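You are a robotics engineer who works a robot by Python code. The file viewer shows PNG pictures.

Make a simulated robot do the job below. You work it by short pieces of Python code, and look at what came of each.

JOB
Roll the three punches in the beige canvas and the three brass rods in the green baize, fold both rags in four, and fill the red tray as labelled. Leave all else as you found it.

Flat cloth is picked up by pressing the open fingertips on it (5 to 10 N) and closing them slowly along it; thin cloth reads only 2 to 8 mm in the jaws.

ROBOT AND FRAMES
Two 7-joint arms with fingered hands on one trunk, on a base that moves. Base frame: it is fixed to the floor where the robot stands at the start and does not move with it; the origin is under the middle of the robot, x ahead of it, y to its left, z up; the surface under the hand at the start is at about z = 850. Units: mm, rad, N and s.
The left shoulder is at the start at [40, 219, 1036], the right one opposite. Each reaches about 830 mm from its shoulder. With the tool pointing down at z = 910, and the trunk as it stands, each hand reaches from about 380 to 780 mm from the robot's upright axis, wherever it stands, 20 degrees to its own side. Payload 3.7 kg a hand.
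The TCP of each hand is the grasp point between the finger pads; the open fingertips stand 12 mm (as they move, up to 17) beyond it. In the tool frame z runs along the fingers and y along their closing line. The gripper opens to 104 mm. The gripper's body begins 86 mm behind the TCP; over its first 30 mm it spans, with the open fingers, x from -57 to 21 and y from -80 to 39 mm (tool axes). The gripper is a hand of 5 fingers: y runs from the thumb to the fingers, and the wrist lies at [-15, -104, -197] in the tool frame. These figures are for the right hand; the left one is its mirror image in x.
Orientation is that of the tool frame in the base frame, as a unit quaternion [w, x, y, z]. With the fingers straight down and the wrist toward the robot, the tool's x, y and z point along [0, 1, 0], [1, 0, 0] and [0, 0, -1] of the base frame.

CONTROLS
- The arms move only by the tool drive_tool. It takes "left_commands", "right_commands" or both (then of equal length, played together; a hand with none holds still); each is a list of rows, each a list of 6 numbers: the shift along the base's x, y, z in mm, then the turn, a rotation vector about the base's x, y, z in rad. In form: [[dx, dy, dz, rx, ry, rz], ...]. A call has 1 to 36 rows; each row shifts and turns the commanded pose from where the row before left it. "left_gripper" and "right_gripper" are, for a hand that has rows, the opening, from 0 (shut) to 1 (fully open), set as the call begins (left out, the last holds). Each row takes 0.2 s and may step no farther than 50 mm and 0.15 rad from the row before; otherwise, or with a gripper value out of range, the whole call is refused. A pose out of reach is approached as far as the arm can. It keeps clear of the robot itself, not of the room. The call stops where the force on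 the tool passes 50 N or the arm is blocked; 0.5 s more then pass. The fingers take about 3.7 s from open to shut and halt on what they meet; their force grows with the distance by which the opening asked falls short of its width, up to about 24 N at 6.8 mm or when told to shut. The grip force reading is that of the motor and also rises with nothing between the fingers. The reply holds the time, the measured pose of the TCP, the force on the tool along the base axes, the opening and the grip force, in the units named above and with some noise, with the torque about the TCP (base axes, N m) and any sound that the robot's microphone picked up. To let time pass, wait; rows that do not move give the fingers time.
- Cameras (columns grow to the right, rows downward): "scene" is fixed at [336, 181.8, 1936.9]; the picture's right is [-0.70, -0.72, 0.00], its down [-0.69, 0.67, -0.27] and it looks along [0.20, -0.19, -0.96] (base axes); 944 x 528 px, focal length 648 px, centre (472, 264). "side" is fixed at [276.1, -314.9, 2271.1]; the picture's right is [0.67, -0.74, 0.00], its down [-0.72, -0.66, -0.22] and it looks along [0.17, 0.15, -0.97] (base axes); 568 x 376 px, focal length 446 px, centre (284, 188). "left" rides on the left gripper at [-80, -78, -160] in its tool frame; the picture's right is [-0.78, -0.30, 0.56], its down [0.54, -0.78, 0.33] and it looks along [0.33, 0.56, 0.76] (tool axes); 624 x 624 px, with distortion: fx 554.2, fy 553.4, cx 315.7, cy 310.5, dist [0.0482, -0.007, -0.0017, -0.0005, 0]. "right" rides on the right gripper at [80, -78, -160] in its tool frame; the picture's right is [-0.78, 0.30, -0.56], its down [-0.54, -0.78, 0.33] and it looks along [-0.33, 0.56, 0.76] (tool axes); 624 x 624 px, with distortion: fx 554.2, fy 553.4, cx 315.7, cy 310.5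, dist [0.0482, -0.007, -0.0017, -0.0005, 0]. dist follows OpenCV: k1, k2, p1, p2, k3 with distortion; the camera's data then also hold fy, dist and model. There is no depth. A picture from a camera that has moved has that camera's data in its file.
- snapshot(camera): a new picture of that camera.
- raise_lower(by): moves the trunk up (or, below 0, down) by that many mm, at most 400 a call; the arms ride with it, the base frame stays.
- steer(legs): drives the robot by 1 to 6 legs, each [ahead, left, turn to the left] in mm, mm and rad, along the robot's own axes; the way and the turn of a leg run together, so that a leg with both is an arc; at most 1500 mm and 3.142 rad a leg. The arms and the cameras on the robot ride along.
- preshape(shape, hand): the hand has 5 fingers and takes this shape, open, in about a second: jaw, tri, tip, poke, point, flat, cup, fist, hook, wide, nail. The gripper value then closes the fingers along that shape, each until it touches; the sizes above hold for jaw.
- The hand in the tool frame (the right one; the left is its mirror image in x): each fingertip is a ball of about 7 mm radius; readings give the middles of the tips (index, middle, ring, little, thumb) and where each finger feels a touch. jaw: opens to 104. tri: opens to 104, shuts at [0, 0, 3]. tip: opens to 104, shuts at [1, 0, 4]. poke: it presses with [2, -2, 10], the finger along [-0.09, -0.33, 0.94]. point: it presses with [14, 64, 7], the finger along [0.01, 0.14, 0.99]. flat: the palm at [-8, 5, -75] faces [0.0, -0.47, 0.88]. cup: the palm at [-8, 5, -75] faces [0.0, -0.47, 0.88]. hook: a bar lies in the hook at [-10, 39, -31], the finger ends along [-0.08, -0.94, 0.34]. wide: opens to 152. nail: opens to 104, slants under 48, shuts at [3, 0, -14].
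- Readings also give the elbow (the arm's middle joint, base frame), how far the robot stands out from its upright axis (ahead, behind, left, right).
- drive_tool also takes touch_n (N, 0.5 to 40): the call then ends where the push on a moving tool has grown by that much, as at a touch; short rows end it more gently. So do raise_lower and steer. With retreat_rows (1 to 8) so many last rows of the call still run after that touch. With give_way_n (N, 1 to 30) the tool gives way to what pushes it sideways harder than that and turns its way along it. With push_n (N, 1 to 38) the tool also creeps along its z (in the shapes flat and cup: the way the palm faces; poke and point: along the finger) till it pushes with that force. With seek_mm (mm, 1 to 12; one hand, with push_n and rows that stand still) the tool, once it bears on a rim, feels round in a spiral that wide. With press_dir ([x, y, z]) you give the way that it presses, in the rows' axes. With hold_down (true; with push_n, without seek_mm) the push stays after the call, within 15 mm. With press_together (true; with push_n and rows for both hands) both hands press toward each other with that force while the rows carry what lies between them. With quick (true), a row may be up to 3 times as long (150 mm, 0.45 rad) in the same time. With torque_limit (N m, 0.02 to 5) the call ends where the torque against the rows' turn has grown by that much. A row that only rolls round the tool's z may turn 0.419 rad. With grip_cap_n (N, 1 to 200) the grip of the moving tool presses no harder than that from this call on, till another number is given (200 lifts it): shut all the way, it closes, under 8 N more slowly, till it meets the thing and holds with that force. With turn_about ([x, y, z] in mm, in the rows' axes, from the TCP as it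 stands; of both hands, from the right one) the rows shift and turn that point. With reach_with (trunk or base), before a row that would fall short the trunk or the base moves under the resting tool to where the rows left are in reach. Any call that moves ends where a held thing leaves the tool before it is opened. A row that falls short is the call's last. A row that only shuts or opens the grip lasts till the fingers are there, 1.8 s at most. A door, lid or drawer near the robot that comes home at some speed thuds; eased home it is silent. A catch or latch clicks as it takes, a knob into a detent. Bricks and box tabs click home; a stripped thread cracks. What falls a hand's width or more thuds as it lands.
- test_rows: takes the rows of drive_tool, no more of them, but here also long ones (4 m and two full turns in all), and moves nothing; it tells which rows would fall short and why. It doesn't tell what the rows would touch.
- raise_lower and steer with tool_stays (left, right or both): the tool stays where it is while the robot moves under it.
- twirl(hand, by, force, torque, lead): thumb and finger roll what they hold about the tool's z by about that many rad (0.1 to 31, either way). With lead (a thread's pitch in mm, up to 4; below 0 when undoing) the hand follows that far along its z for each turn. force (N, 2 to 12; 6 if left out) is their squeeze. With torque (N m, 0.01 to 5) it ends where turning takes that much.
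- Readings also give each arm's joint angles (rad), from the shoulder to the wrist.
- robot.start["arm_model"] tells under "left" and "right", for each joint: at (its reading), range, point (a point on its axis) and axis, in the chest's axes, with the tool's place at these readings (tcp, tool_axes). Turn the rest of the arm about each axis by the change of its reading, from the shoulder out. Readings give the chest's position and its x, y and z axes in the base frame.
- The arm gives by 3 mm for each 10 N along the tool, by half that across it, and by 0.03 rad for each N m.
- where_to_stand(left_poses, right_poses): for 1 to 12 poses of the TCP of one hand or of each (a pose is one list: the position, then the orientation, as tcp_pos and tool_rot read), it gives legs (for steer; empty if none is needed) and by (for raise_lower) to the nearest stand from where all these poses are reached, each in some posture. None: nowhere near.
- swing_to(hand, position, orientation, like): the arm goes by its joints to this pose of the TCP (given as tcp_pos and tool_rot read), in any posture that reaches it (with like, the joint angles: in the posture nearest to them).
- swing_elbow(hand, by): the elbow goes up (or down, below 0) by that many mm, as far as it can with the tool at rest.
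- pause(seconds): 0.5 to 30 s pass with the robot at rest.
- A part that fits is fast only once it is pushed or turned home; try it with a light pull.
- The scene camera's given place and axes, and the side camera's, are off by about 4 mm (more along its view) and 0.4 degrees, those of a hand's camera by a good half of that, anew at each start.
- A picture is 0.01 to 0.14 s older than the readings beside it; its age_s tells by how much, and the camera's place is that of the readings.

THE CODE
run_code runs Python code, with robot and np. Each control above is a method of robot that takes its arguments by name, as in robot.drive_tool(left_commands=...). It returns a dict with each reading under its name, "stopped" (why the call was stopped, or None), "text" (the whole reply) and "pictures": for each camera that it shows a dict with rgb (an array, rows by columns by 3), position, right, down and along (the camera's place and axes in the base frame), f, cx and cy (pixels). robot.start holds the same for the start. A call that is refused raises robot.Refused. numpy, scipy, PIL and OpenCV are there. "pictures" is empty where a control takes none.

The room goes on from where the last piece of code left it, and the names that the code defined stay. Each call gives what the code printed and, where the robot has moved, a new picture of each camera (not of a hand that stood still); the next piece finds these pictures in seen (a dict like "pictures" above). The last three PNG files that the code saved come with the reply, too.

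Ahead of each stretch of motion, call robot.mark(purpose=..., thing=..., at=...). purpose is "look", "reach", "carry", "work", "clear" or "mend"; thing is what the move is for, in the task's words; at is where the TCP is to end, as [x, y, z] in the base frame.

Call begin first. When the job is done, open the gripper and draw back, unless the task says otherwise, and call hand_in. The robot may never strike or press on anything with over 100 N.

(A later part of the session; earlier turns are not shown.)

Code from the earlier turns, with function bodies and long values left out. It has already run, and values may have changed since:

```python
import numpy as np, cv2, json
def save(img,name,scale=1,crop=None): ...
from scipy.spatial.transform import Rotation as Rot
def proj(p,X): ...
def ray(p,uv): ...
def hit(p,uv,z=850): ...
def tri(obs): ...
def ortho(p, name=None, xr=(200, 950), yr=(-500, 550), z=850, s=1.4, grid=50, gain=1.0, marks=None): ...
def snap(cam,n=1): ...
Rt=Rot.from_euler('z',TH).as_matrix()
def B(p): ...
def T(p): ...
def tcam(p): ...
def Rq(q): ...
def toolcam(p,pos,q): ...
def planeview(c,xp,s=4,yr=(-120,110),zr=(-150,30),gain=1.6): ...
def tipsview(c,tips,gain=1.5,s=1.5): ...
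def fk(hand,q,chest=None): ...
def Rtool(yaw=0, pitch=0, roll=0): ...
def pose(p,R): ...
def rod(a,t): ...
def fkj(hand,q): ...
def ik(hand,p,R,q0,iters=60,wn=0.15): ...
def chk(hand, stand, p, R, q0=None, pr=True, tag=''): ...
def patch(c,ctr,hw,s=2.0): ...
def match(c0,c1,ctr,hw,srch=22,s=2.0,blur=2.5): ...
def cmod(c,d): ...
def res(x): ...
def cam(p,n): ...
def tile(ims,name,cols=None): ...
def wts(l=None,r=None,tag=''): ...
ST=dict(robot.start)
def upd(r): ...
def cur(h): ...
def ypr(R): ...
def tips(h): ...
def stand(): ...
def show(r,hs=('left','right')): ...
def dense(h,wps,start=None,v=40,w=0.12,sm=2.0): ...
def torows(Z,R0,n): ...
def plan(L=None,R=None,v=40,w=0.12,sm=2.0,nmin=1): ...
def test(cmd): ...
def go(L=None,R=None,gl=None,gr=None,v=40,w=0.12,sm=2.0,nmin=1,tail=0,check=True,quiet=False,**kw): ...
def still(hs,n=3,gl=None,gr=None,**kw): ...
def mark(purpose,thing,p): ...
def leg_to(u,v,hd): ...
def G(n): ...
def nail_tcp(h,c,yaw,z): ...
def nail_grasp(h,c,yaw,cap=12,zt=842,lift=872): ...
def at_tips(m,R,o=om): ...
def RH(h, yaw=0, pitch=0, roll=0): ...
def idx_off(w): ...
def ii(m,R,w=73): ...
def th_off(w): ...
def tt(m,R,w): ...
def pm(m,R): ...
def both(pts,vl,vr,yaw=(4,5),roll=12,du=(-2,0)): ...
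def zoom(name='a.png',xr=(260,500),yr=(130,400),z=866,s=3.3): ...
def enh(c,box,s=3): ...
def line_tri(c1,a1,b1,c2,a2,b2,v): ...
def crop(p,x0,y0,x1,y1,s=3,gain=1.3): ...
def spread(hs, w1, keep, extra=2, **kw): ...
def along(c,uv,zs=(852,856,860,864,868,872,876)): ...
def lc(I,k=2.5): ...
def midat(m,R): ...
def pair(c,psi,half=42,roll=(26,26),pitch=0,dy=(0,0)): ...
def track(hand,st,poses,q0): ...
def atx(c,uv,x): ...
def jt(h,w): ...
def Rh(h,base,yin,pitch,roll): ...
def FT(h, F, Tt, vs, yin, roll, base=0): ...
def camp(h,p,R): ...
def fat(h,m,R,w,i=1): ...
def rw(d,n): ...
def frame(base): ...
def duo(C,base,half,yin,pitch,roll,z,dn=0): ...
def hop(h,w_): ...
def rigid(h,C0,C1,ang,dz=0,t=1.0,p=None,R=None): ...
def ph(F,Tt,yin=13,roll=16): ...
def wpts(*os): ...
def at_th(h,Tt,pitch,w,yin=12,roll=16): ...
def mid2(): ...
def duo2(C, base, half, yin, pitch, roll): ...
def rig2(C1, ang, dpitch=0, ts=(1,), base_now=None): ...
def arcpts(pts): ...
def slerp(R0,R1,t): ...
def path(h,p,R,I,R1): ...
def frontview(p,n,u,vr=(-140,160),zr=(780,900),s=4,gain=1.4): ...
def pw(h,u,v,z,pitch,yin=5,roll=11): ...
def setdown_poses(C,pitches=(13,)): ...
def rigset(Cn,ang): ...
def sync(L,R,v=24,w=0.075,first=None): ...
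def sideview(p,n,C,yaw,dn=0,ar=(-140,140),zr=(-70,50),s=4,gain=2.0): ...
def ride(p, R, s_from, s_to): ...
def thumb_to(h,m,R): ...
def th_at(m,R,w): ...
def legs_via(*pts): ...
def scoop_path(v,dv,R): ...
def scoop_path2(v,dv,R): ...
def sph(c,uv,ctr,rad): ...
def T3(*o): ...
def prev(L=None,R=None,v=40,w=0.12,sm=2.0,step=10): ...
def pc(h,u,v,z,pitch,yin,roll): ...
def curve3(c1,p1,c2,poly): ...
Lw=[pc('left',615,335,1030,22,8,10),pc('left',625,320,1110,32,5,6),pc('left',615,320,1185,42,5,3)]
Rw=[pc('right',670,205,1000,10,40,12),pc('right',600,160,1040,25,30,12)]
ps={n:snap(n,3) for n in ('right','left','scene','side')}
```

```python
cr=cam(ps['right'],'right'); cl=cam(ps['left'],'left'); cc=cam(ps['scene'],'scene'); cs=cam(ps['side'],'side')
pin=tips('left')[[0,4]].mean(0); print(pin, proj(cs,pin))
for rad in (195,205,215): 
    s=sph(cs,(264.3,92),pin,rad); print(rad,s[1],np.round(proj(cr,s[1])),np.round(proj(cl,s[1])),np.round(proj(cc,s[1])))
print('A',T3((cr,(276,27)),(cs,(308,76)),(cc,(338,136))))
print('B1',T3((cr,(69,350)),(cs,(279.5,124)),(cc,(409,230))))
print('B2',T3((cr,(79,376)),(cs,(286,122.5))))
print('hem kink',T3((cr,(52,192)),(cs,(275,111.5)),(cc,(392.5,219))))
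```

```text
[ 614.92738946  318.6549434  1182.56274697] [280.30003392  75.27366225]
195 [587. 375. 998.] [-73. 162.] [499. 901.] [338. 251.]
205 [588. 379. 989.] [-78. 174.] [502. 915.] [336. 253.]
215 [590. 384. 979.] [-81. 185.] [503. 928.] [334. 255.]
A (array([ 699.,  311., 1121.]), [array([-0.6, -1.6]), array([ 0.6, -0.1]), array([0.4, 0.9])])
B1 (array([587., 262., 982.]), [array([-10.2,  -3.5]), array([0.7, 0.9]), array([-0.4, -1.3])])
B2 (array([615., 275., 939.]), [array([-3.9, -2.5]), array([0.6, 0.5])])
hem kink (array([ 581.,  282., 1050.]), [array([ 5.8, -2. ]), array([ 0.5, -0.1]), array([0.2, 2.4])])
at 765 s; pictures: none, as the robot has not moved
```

```python
mark('mend','purple rag: take it to the free part of the bench',(428,210,1187))
legs=legs_via((-140,155,0)); print(legs)
r=upd(robot.steer(legs=legs)); show(r)
ps={n:snap(n,3) for n in ('right','left','scene','side')}
print(ST['left_fingertips'])
```

```text
[[-187.00521369854079, -105.68349889076275, -0.00846309394274114]]
t 767.4 stopped None stand [-149.  164.   -0. 1156.] {}
  left [ 421.8  210.1 1188.3] ypr [-5.9 42.  -2.8] F [-0.8 -1.3 -2.4] M [ 0.02 -0.34  0.25] w 0.0 gf 11.9 el [ 186.  482. 1079.] q [ 1.26  0.38 -0.82  2.02  0.26 -1.56  0.9 ]
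  right [ 405.2   48.9 1044.7] ypr [29.5 24.9 12. ] F [ 0.1 -0.4  0.7] M [-0.04  0.05  0.04] w 28.3 gf 0.0 el [  90. -306. 1136.] q [ 1.44  0.94 -1.35  1.9   1.19 -0.65  0.6 ]
[[-1.6, 4.1, 5.0], [7.8, -2.8, -58.2], [25.3, -4.1, -64.4], [37.5, -4.6, -71.5], [-0.4, -9.1, 4.7]]
at 769 s; pictures: scene, right, left, side
```

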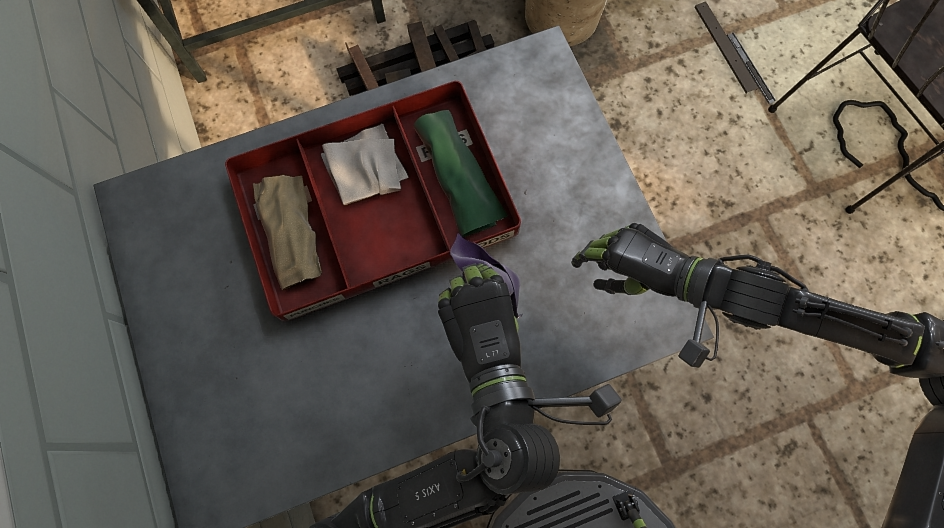

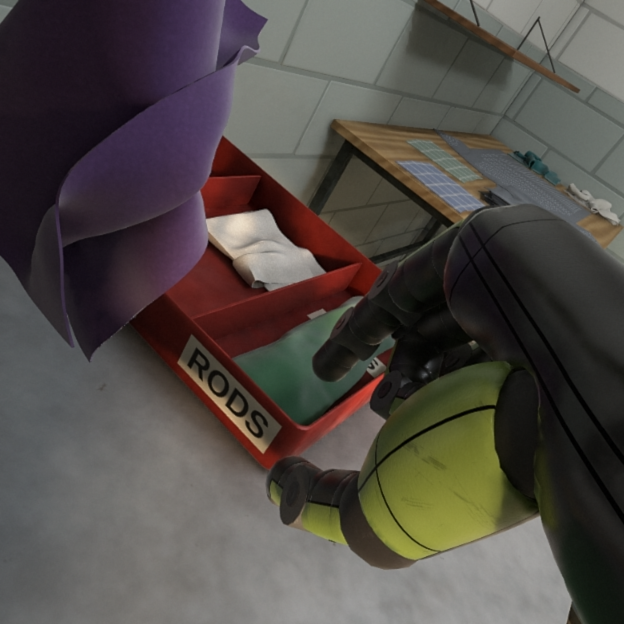

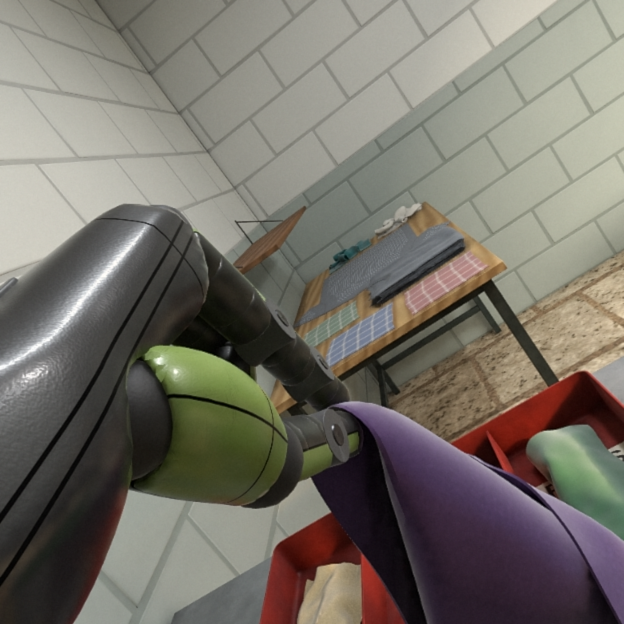

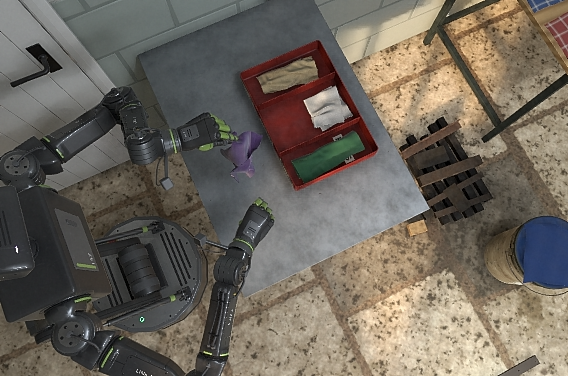

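```python
Lw=[pc('left',465,205,1112,32,25,4),pc('left',425,258,1048,26,35,5),pc('left',365,355,968,18,40,6),pc('left',305,462,905,12,40,6)]
prev(Lw,None,v=24)
mark('mend','purple rag: trail it on the bench',(305,462,908))
r=go(L=Lw,v=22,w=0.1)
print(ST['left_fingertips'])
ps={n:snap(n,3) for n in ('right','left','scene','side')}
tile([ortho(cam(ps[n],n),None,xr=(260,560),yr=(150,500),z=858,s=2.6,grid=20,gain=1.5) for n in ('scene','side')],'a.png',2)
```

```text
left err 0.0 margin 0.49 elbows [(np.int64(185), np.int64(499), np.int64(1102)), (np.int64(148), np.int64(560), np.int64(1085)), (np.int64(66), np.int64(638), np.int64(1077)), (np.int64(-23), np.int64(684), np.int64(1099)), (np.int64(-49), np.int64(693), np.int64(1113))]
cam dist [164, 180, 224, 278, 333, 389, 447, 487]
tcp dist [216, 193, 187, 218, 272, 331, 399, 445]
t 773.8 stopped None stand [-149.  165.   -0. 1157.] {"left joints allow a turn about the tool's z of": [2.793, -2.967], 'the left forearm leant on something, up to 21 N': ''}
  left [306.3 463.5 908. ] ypr [-40.3  12.1  -6.1] F [-0.1 -0.1 -0.1] M [ 0.03 -0.02  0.04] w 0.0 gf 12.7 el [ -55.  687. 1096.] q [ 0.43  1.36 -0.55  1.89  1.78 -0.74 -0.44]
[[-0.8, 4.6, 4.2], [7.8, -2.8, -58.2], [25.3, -4.1, -64.4], [37.5, -4.6, -71.5], [-0.4, -9.1, 4.7]]
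at 774 s; pictures: scene, left, side, a.png
```

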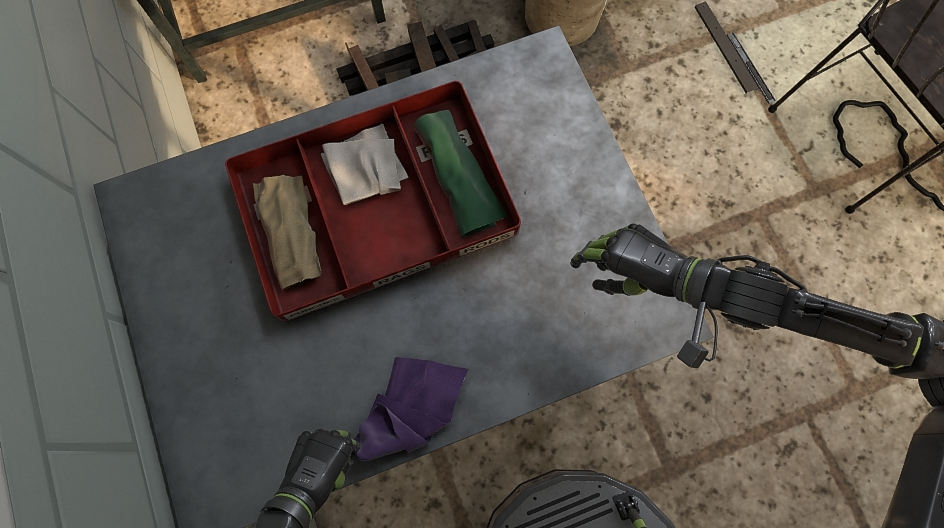

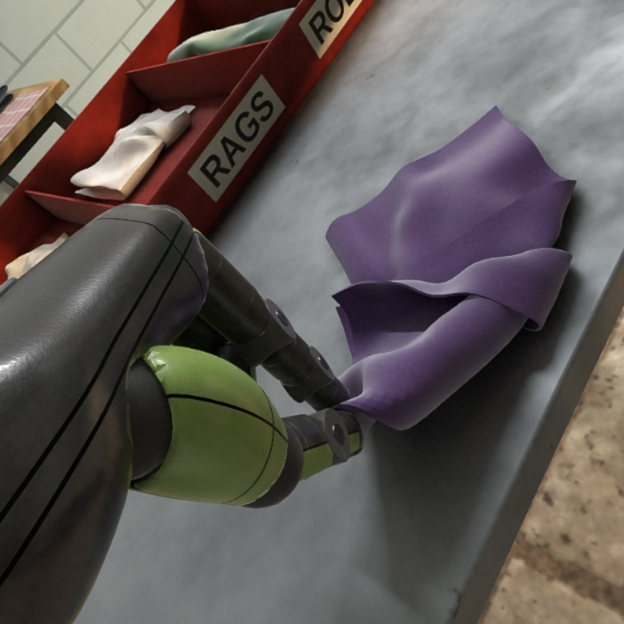

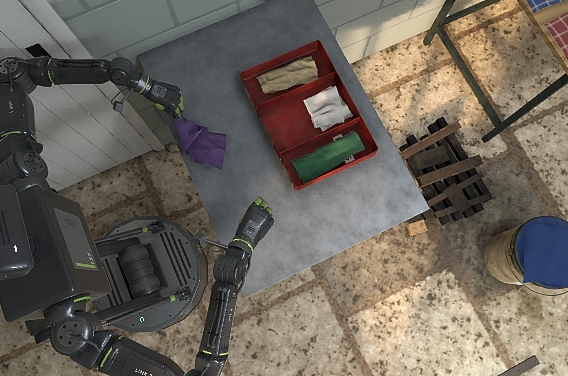

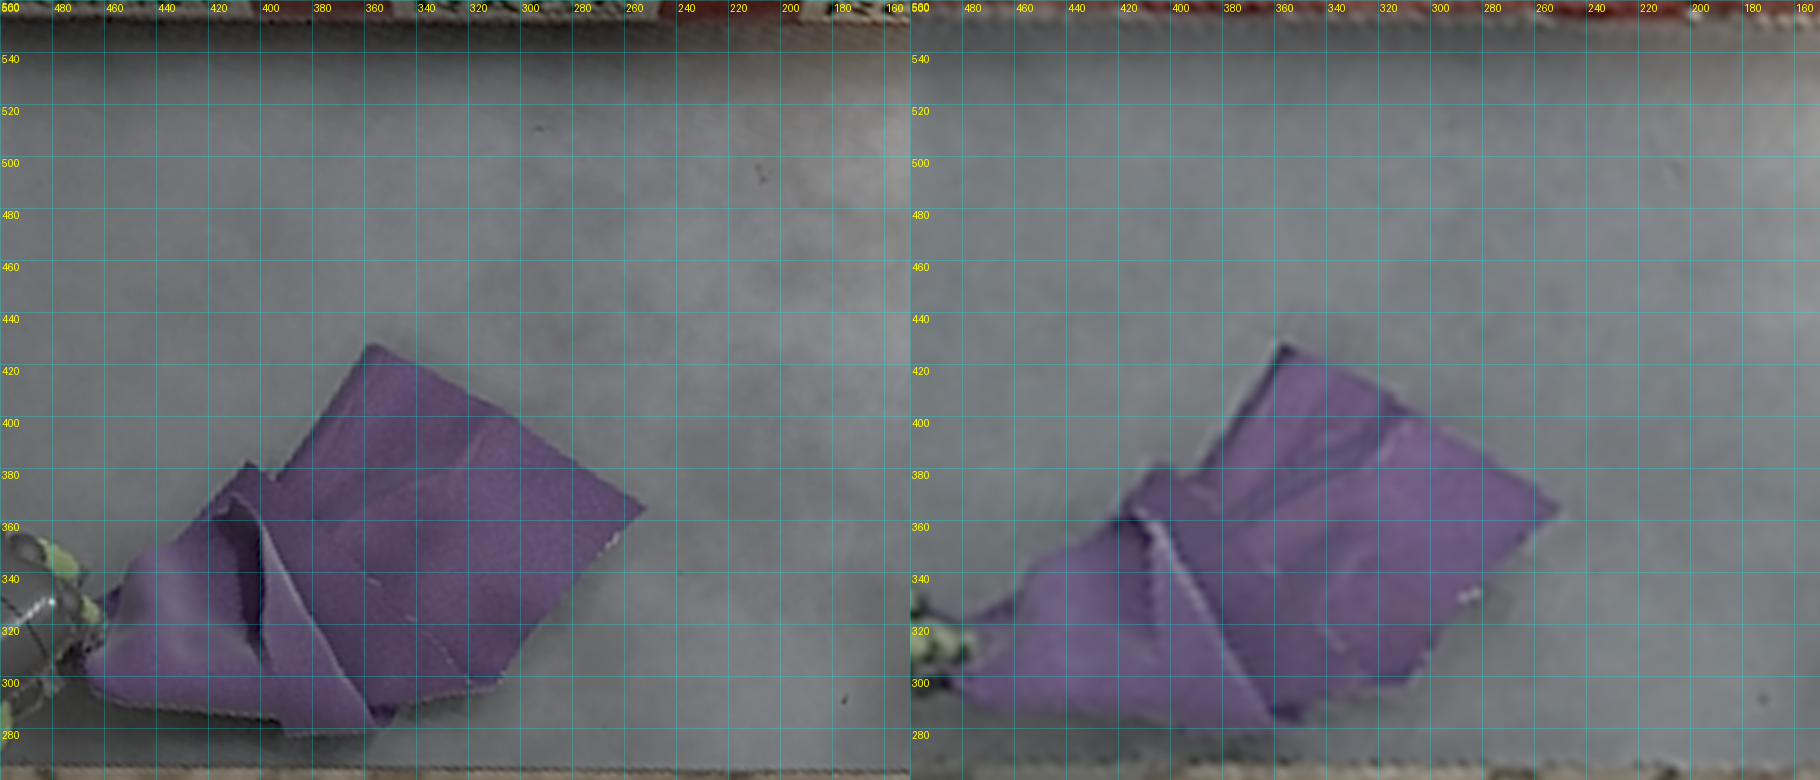

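```python
print(r['text'][-900:])
s0=robot.start['pictures']['side']
tile([crop(s0,0,0,160,170,s=5.5,gain=1.3),crop(ps['side'],0,0,160,170,s=5.5,gain=1.3)],'a.png',2)
cs=cam(ps['side'],'side')
for x in ([-93,715,1028],[14,715,1028],[-55,687,1096]): print(proj(cs,np.array(x,float)))
```

```text
[0.426, 1.365, -0.548, 1.892, 1.785, -0.745, -0.442]
left_elbow: [209.0, 656.9, 1096.0]
right_tcp_pos: [394.9, -105.8, 1044.2]
right_tool_rot: [0.064, 0.624, 0.745, 0.228]
right_force: [-0.8, 0.0, 0.7]
right_moment: [-0.05, 0.0, -0.04]
right_grip_width: 28.3
right_grasp_force: 0.1
right_shape: tip
right_fingertips: [[0.8, 21.6, 4.1], [-9.6, -4.1, -47.1], [-24.8, -6.3, -55.4], [-36.4, -8.5, -62.1], [-0.8, -23.0, 3.3]]
right_joint angles: [1.445, 0.939, -1.353, 1.894, 1.194, -0.646, 0.597]
right_elbow: [-31.1, -316.9, 1136.0]
left joints allow a turn about the tool's z of: [2.793, -2.967]
the left forearm leant on something, up to 21 N
trunk travel left (down, up): [-394.0, 78.0]
robot x, y, heading: [-76.0, 208.8, -0.394]
stands out: [590.0, 350.0, 600.0, 530.0]
chest position: [-73.0, 204.8, 1156.7]
chest axes: [[0.9221, -0.387, -0.0016], [0.387, 0.9221, -0.0008], [0.0017, 0.0001, 1.0]]
[12.21135618 84.05728381]
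[46.05570814 70.01765196]
[14.03433607 76.13932864]
at 774 s; pictures: a.png
```

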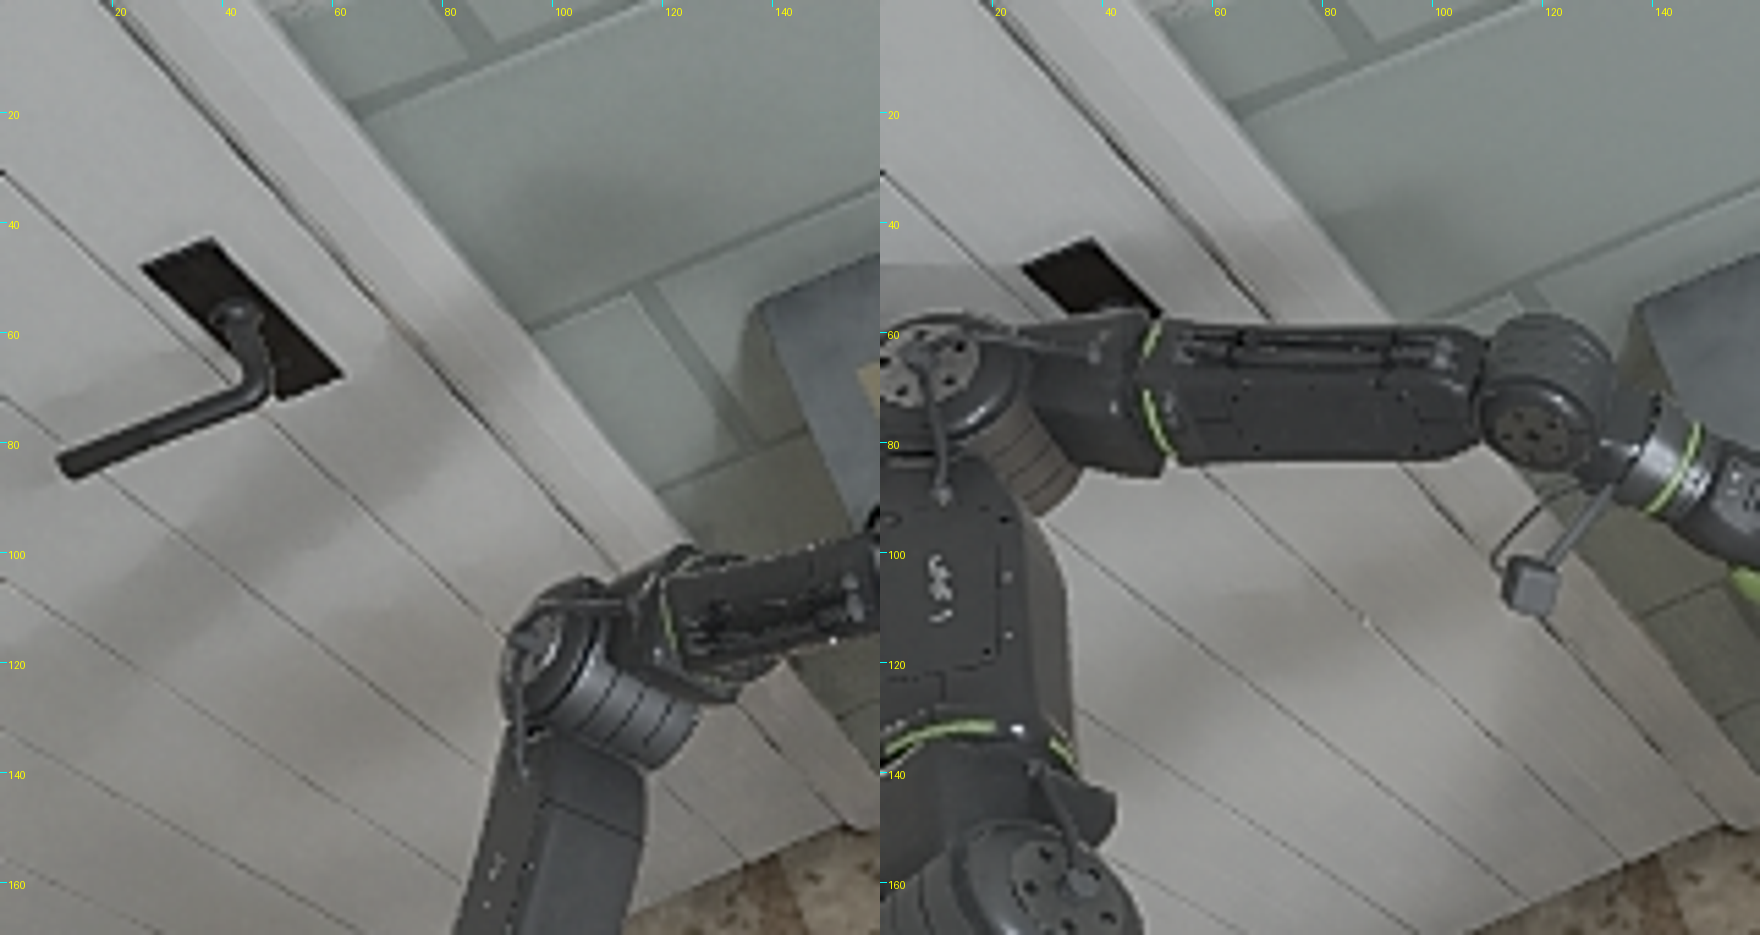

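```python
mark('mend','left arm: draw the elbow away from the door handle',(306,463,908))
r=upd(robot.steer(legs=legs_via((-155,85,0)),tool_stays='left')); show(r)
ps={n:snap(n,3) for n in ('left','scene','side')}
tile([crop(s0,0,0,160,170,s=5,gain=1.3),crop(ps['side'],0,0,160,170,s=5,gain=1.3)],'b.png',2)
tile([ortho(cam(ps[n],n),None,xr=(260,500),yr=(230,500),z=858,s=2.4,grid=20,gain=1.5) for n in ('scene','side','left')],'a.png',3)
```

```text
t 776.0 stopped None stand [-149.   77.   -0. 1157.] {}
  left [306.3 460.8 907.9] ypr [-39.9  12.1  -6.2] F [-0.2  0.  -0.1] M [ 0.01 -0.04  0.05] w 0.0 gf 11.9 el [ -73.  609. 1106.] q [ 0.36  1.41 -0.46  1.66  2.06 -0.84 -0.78]
  right [ 400.4  -28.3 1044.1] ypr [29.9 24.8 12. ] F [-0.5 -0.4  0.7] M [-0.04 -0.01 -0.01] w 28.3 gf 0.1 el [  87. -386. 1136.] q [ 1.44  0.94 -1.35  1.89  1.19 -0.65  0.6 ]
at 776 s; pictures: scene, right, side, b.png, a.png
```

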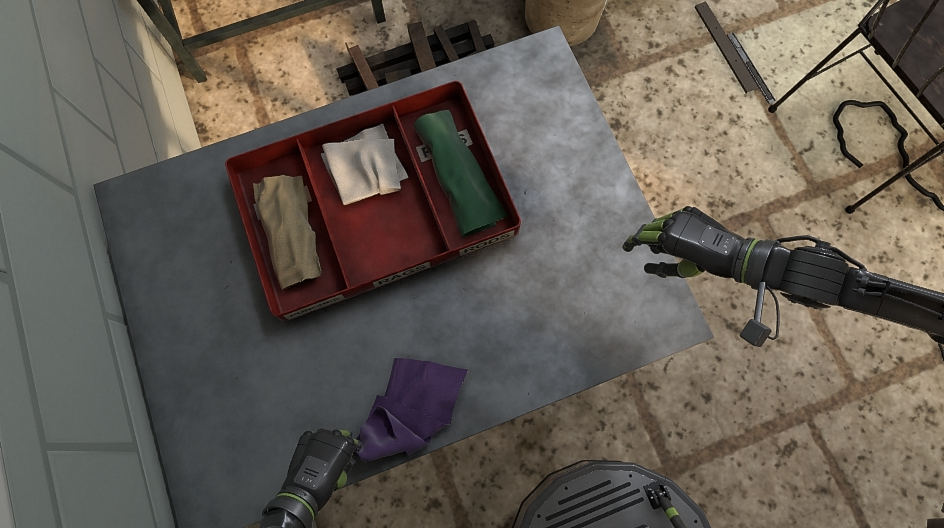

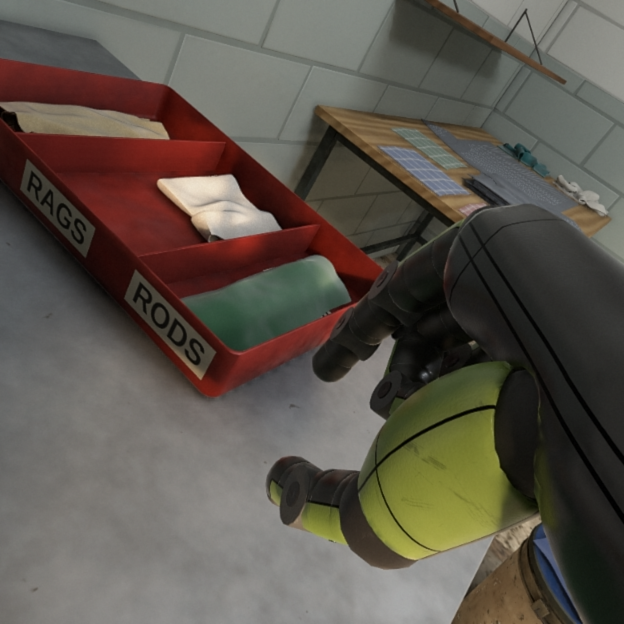

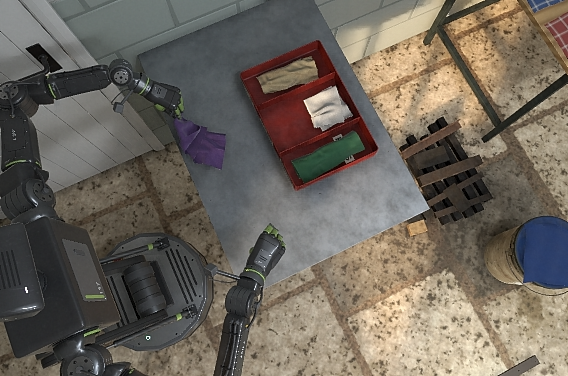

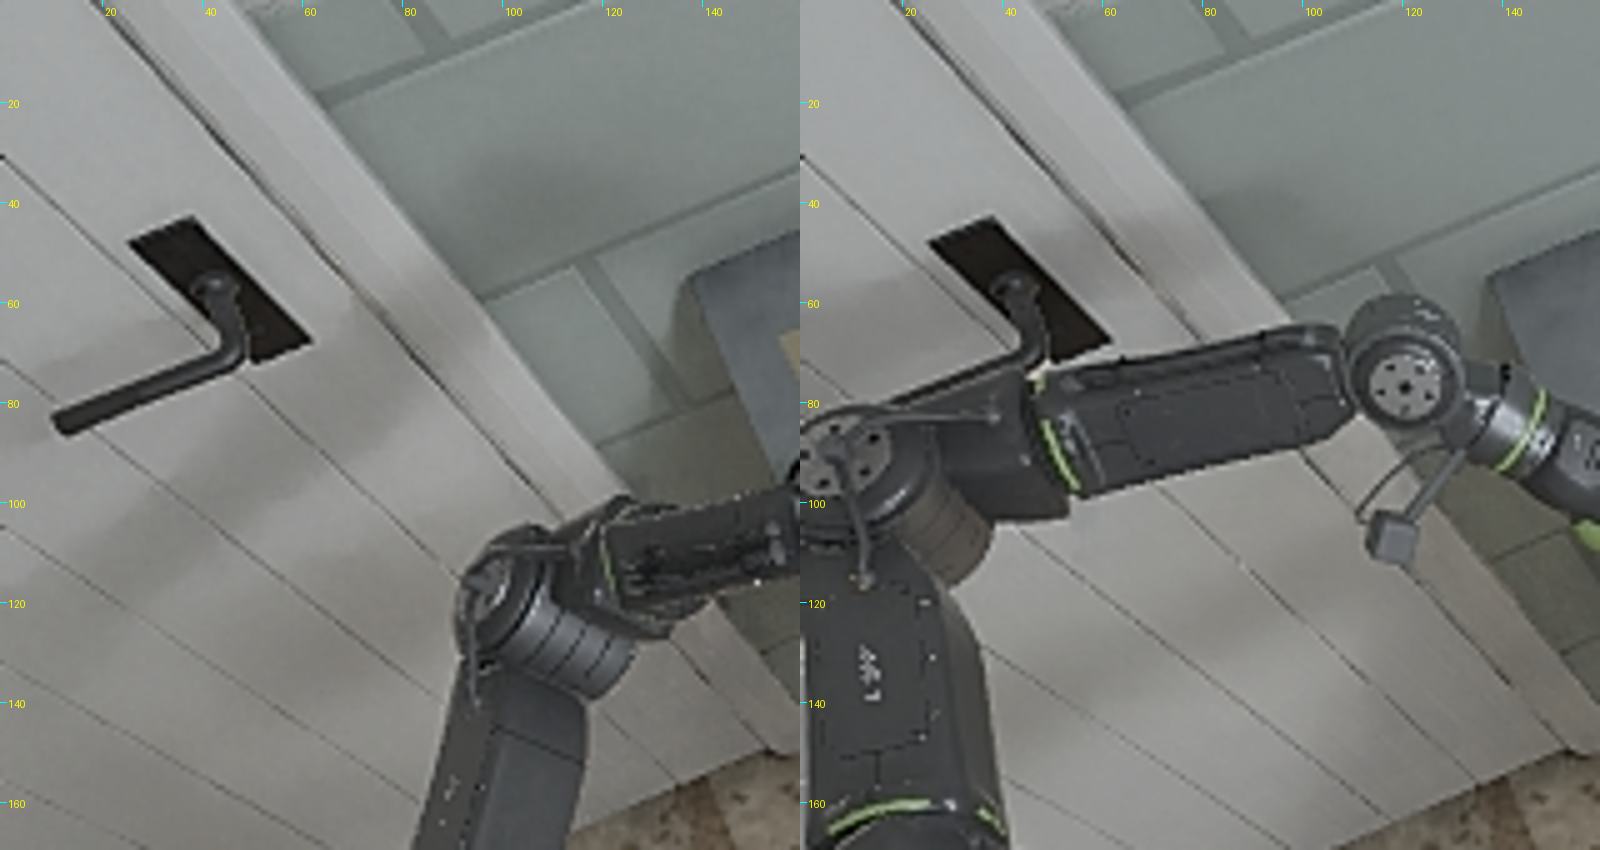

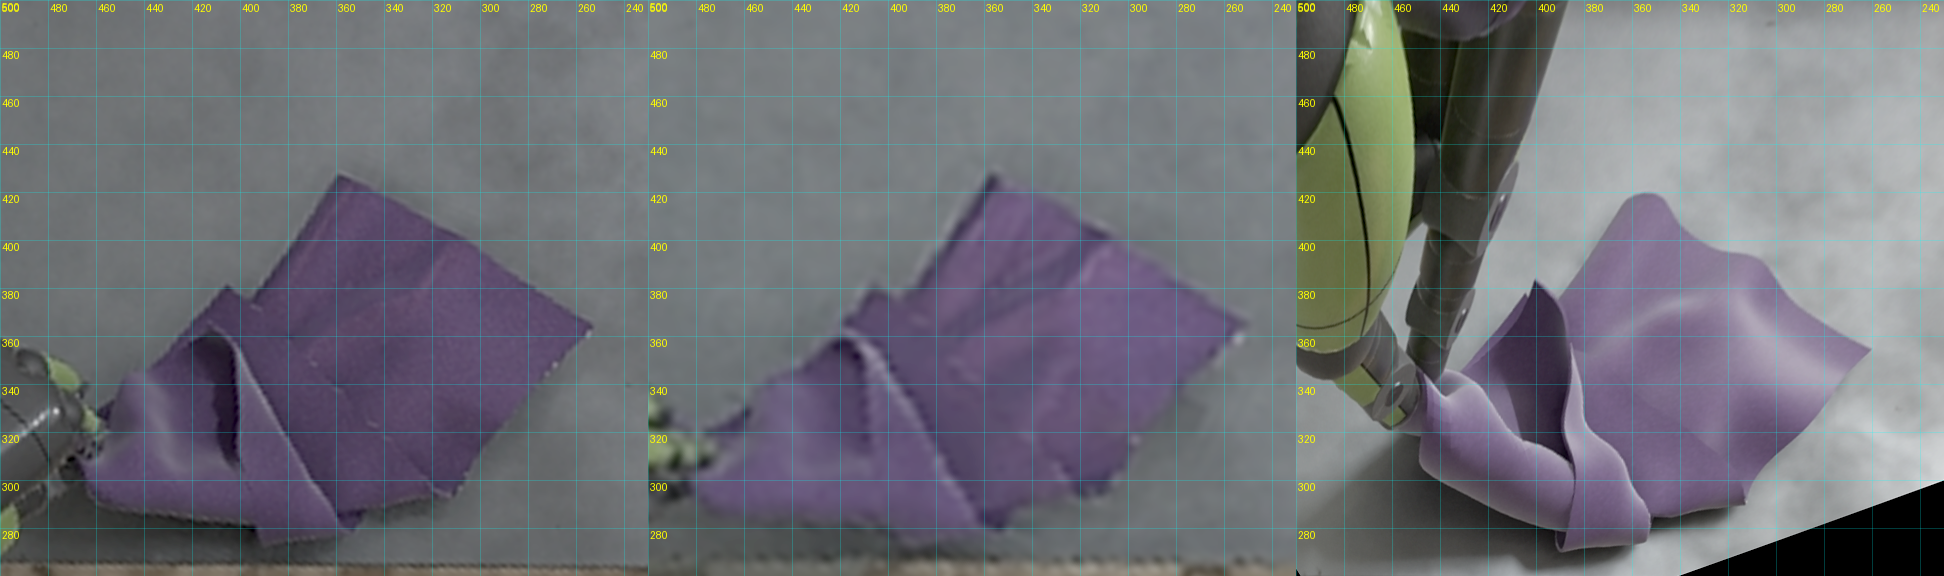

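```python
def prev(L=None,R=None,v=40,w=0.12,sm=2.0):
    out={}
    for h,x in (('left',L),('right',R)):
        if x is None: out[h]=[cur(h)]; continue
        Z,R0=dense(h,x,v=v,w=w,sm=sm); idx=np.linspace(0,len(Z)-1,9).astype(int)
        out[h]=[(Z[i,:3],Rot.from_rotvec(Z[i,3:]).as_matrix()@R0) for i in idx]
        tr=track(h,stand(),out[h],np.array(ST[h+'_joint angles']))
        E=np.array([t[2] for t in tr])
        print(h,'err',np.round(max(t[0] for t in tr),1),'margin',np.round(min(t[1] for t in tr),2),'elbows',np.round(E[::2]).astype(int).tolist())
        if h=='left' and (((E[:,0]<130)&(E[:,1]>630)).any() or (E[:,1]>685).any()): raise RuntimeError('left elbow too near the wall/door')
    g=lambda h,i: out[h][min(i,len(out[h])-1)]
    cd=[int(np.linalg.norm(camp('left',*g('left',i))-camp('right',*g('right',i)))) for i in range(9)]
    print('cam dist',cd,'tcp dist',[int(np.linalg.norm(g('left',i)[0]-g('right',i)[0])) for i in range(9)])
    if min(cd)<70: raise RuntimeError('cameras too near')
RR=RH('right',53,2,0)
Rw=[pc('right',410,230,975,10,45,6),(np.array([407,358,905.]),RR),(np.array([407,363,882.]),RR,12)]
prev(None,Rw)
print(test(plan(None,Rw,30,0.11)))
```

```text
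right err 158.2 margin 0.02 elbows [[93, -388, 1130], [157, -313, 1115], [206, -174, 1113], [178, -7, 1118], [175, -6, 1103]]
cam dist [561, 532, 465, 398, 332, 269, 206, 181, 180] tcp dist [516, 486, 417, 348, 281, 220, 163, 142, 142]
right hand would fall short: row 15, 16 (row 15: joint 2 at its end (1 is at the shoulder); short by 19.0 mm and 0.017 rad; no clear posture reaches the last pose from here; it does with the base 100.0 mm ahead and 0.0 to the left; it does with the tool turned by [0.262, -0.454, 0.0] rad about the base axes; with reach_with the robot looks for a place from which the rows are in reach)
right fingertips at the last pose, as now bent (base frame): [[534.0, 193.0, 879.0], [513.0, 170.0, 929.0], [519.0, 155.0, 937.0], [523.0, 145.0, 944.0], [494.0, 169.0, 879.0]]
at 776 s; pictures: scene, side
```

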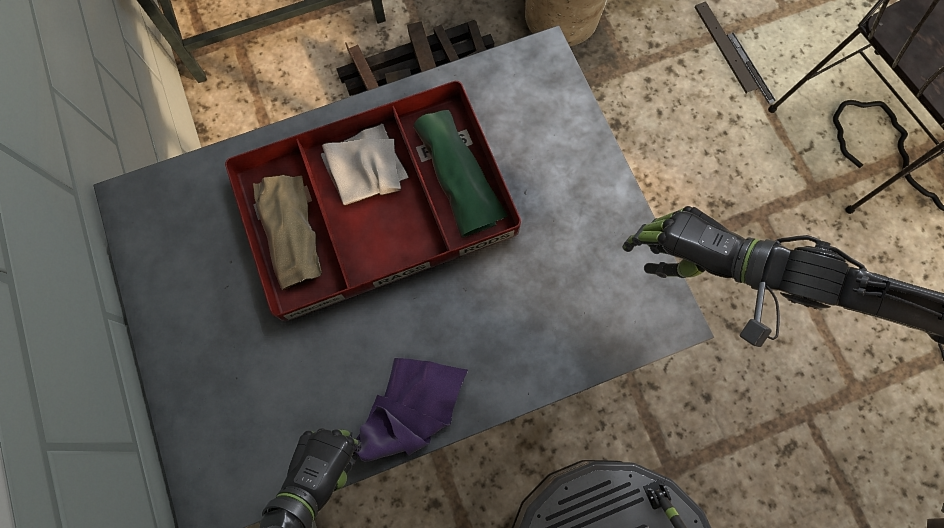

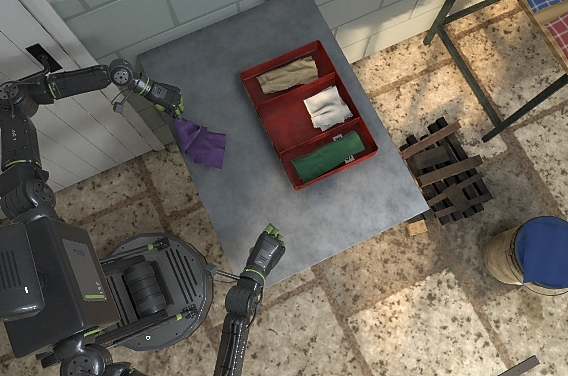

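```python
pl,Rl=cur('left')
for st in ((-60,77,0),(-100,77,10),(-110,77,15),(-110,90,20),(-120,90,25),(-80,70,10)):
    s=st+(1157,)
    chk('left',s,pl,Rl,q0=np.array(ST['left_joint angles']),tag=str(st))
    chk('right',s,np.array([407,363,862.]),RR,q0=np.array([1.43,0.3,-1.33,0.95,1.7,-0.97,-0.27]),tag=str(st))
```

```text
(-60, 77, 0) left err 0.0 0.00 q [ 1.    1.76 -1.38  1.93  2.4  -0.62 -1.05] margin 0.46 j5 elbow [ -51.  611. 1183.]
(-60, 77, 0) right err 0.0 0.00 q [ 1.29 -0.36 -1.56  0.96  0.98 -0.9   0.51] margin 0.05 j2 elbow [ 261.  -13. 1078.]
(-100, 77, 10) left err 0.0 0.00 q [ 0.48  1.17 -0.45  1.71  1.83 -1.03 -0.68] margin 0.80 j4 elbow [ -72.  598. 1050.]
(-100, 77, 10) right err 0.0 0.00 q [ 1.33 -0.15 -1.55  1.    1.01 -0.88  0.54] margin 0.25 j2 elbow [ 265.  -14. 1084.]
(-110, 77, 15) left err 0.0 0.00 q [ 0.68  0.99 -0.57  1.6   1.73 -1.13 -0.67] margin 0.87 j6 elbow [ -69.  583. 1027.]
(-110, 77, 15) right err 0.0 0.00 q [ 1.34 -0.03 -1.55  1.08  0.99 -0.89  0.6 ] margin 0.38 j2 elbow [ 277.  -17. 1085.]
(-110, 90, 20) left err 0.0 0.00 q [ 0.8   0.85 -0.67  1.56  1.66 -1.16 -0.65] margin 0.84 j6 elbow [ -67.  584. 1017.]
(-110, 90, 20) right err 0.0 0.00 q [ 1.34  0.15 -1.56  1.27  0.94 -0.92  0.7 ] margin 0.55 j2 elbow [ 303.  -23. 1085.]
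(-120, 90, 25) left err 0.0 0.00 q [ 0.91  0.69 -0.74  1.43  1.63 -1.21 -0.69] margin 0.80 j6 elbow [ -67.  568. 1014.]
(-120, 90, 25) right err 0.0 0.00 q [ 1.34  0.28 -1.55  1.34  0.92 -0.93  0.74] margin 0.68 j2 elbow [ 313.  -24. 1086.]
(-80, 70, 10) left err 0.0 0.00 q [ 0.38  1.26 -0.41  1.75  1.9  -0.98 -0.72] margin 0.76 j4 elbow [ -73.  597. 1067.]
(-80, 70, 10) right err 0.0 0.00 q [ 1.32 -0.15 -1.56  1.07  0.96 -0.91  0.62] margin 0.25 j2 elbow [ 284.  -19. 1082.]
at 776 s; pictures: none, as the robot has not moved
```

```python
mark('mend','purple rag: reach for the other end of its fold',(407,363,882))
r=upd(robot.steer(legs=legs_via((-112,72,13)),tool_stays='left')); show(r)
Rw=[pc('right',415,265,965,8,50,4),(np.array([407,358,905.]),RR),(np.array([407,363,882.]),RR,12)]
prev(None,Rw); t=test(plan(None,Rw,30,0.11)); print(t)
if 'short' not in t:
    r=go(R=Rw,gr=32/104,v=30,w=0.11)
    ps={n:snap(n,3) for n in ('left','right')}
    print(tips('right').round(1)[[0,4]])
    tile([crop(ps['right'],100,250,460,624,s=2.4,gain=1.7),ortho(cam(ps['right'],'right'),None,xr=(340,480),yr=(290,430),z=858,s=6,grid=10,gain=1.6,marks=tips('right')[[0,4]])],'a.png',2)
```

```text
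t 778.6 stopped None stand [-114.   75.   13. 1156.] {}
  left [307.5 459.4 908.7] ypr [-40.   12.2  -6.2] F [-0.4  0.2 -0.1] M [-0.01 -0.05  0.04] w 0.0 gf 12.5 el [ -71.  587. 1039.] q [ 0.67  1.06 -0.58  1.61  1.78 -1.09 -0.69]
  right [ 447.1   91.9 1044.5] ypr [42.8 24.8 11.8] F [-0.1 -0.2  0.8] M [-0.07  0.01  0.  ] w 28.3 gf 0.0 el [ 221. -327. 1136.] q [ 1.44  0.94 -1.35  1.9   1.19 -0.65  0.6 ]
right err 0.0 margin 0.3 elbows [[224, -325, 1130], [261, -260, 1117], [288, -139, 1108], [270, -31, 1094], [260, -14, 1082]]
cam dist [486, 464, 408, 348, 285, 231, 189, 179, 178] tcp dist [415, 395, 342, 288, 231, 182, 148, 140, 141]
every row is in reach
t 782.2 stopped None stand [-114.   75.   13. 1158.] {"right joints allow a turn about the tool's z of": [0.873, -0.698]}
  right [407.7 361.6 882.2] ypr [53.2  2.   0.1] F [-0.4 -0.5  0.6] M [ 0.01 -0.05 -0.01] w 29.7 gf 0.1 el [ 262.  -18. 1102.] q [ 1.39 -0.09 -1.56  1.02  1.08 -0.88  0.53]
[[422.3 380.7 878.6]
 [393.7 342.7 878.2]]
at 782 s; pictures: scene, right, side, a.png
```

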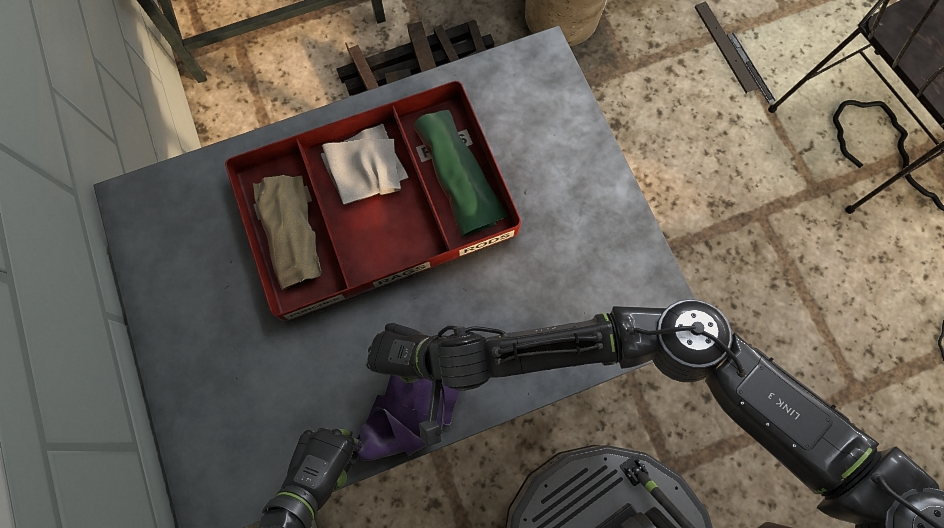

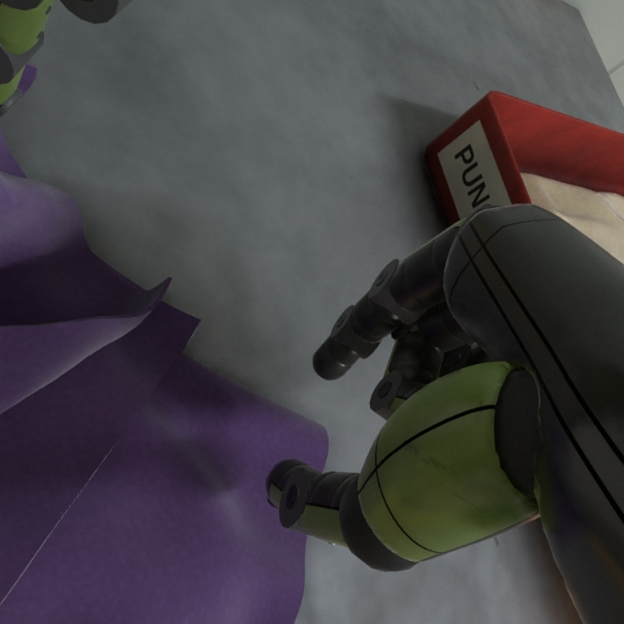

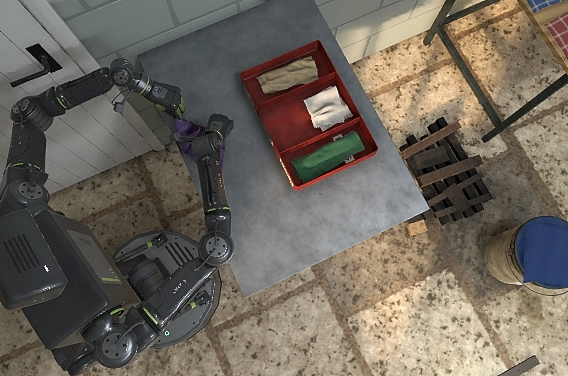

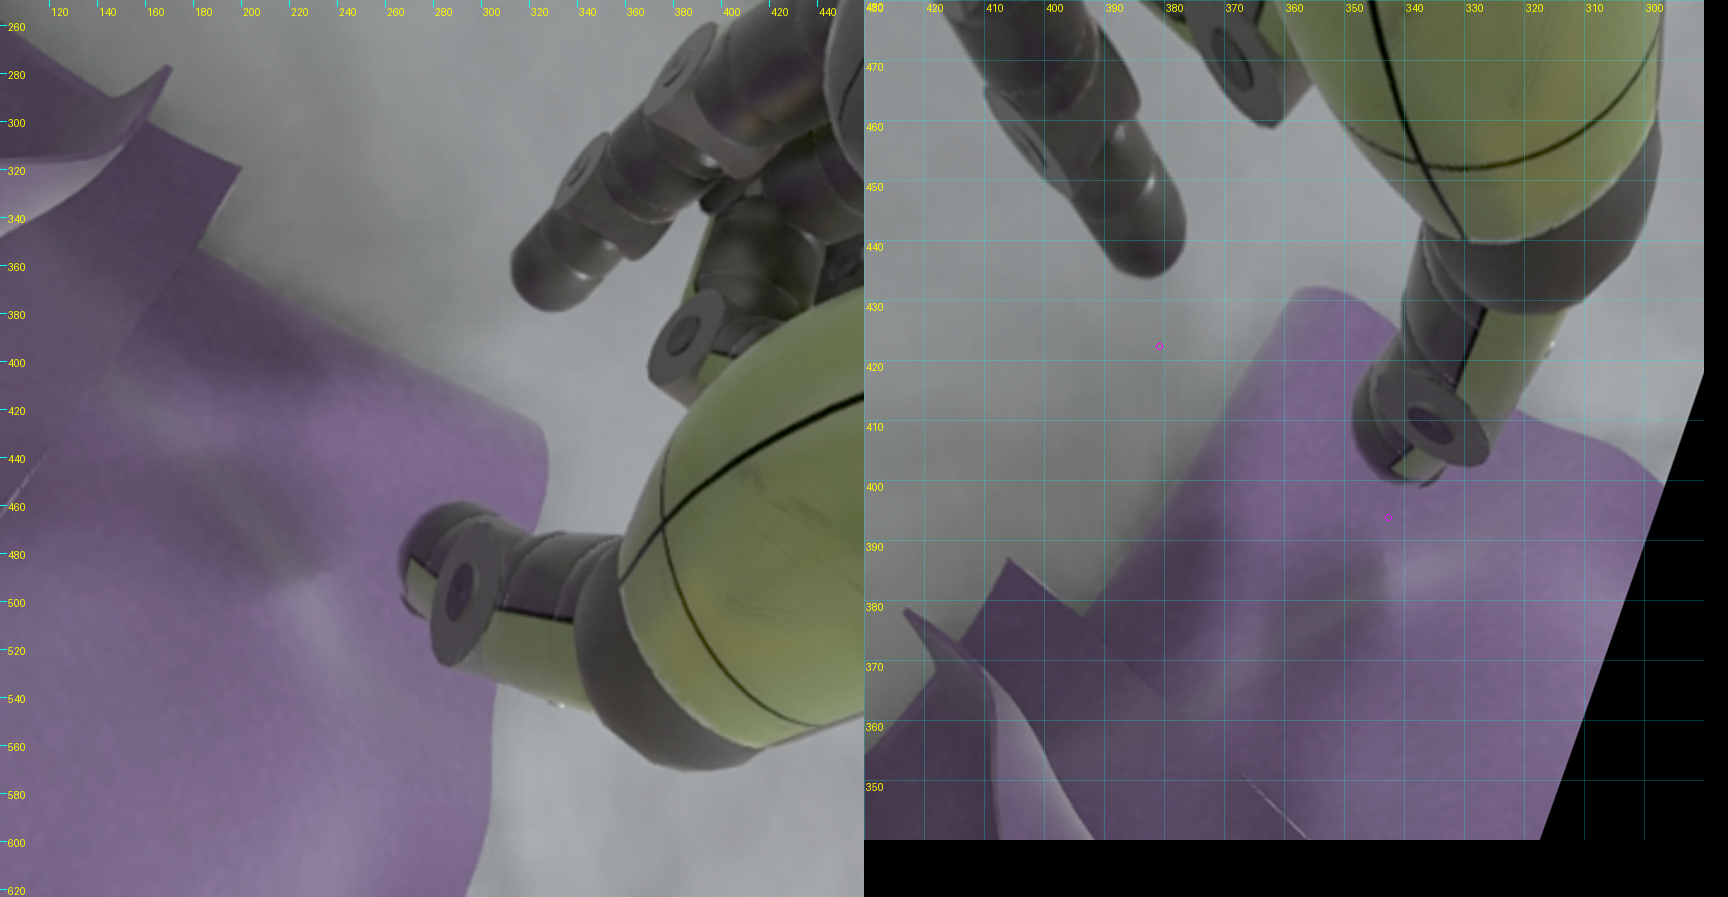

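```python
r=go(R=[(np.array([410.5,366,868.]),RR)],v=10,sm=1.0,quiet=True)
r=go(R=[(np.array([410.5,366,854.]),RR)],v=4,sm=1.0,touch_n=2.5,quiet=True)
print(tips('right').round(1)[[0,4]])
r=upd(robot.drive_tool(right_commands=[[0.]*6]*8,right_gripper=0,push_n=3)); show(r,['right'])
print(ST['right_fingertips'])
ps={n:snap(n,3) for n in ('left','right')}
tile([crop(ps['right'],100,250,460,624,s=2.4,gain=1.9),crop(ps['left'],260,130,560,430,s=3,gain=1.5)],'a.png',2)
```

```text
t 784.4 stopped stopped in row 4 (right hand): the force on the tool changed by as much as was asked; the commanded pose now lies on the row's line, as far along as the tool got stand [-114.   75.   13. 1158.] {"right joints allow a turn about the tool's z of": [0.873, -0.698], 'stopped in row 4 (right hand)': "the force on the tool changed by as much as was asked; the commanded pose now lies on the row's line, as far along as the tool got"}
  right [411.1 365.6 863.5] ypr [52.7  1.8  0.1] F [ 0.2 -0.4  1.1] M [0.02 0.01 0.03] w 30.4 gf 0.0 el [ 257.  -10. 1092.] q [ 1.35 -0.12 -1.56  0.95  1.06 -0.85  0.51]
[[425.  384.2 860.9]
 [397.  346.8 859.6]]
t 787.9 stopped None stand [-114.   75.   13. 1158.] {'left_mean force': [-0.26, 0.36, -0.05], 'right_mean force': [-0.62, -0.38, 2.71], "right joints allow a turn about the tool's z of": [0.873, -0.698]}
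  right [410.7 365.6 862.4] ypr [52.7  1.8  0. ] F [-0.5 -0.6  3.2] M [ 0.03 -0.05 -0.01] w 0.0 gf 14.1 el [ 257.  -10. 1091.] q [ 1.35 -0.12 -1.56  0.95  1.06 -0.85  0.51]
[[2.2, 1.8, 4.2], [-8.8, -3.1, -59.2], [-25.1, -3.8, -64.4], [-37.1, -5.9, -69.9], [-2.5, -6.0, 2.7]]
at 788 s; pictures: scene, right, side, a.png
```

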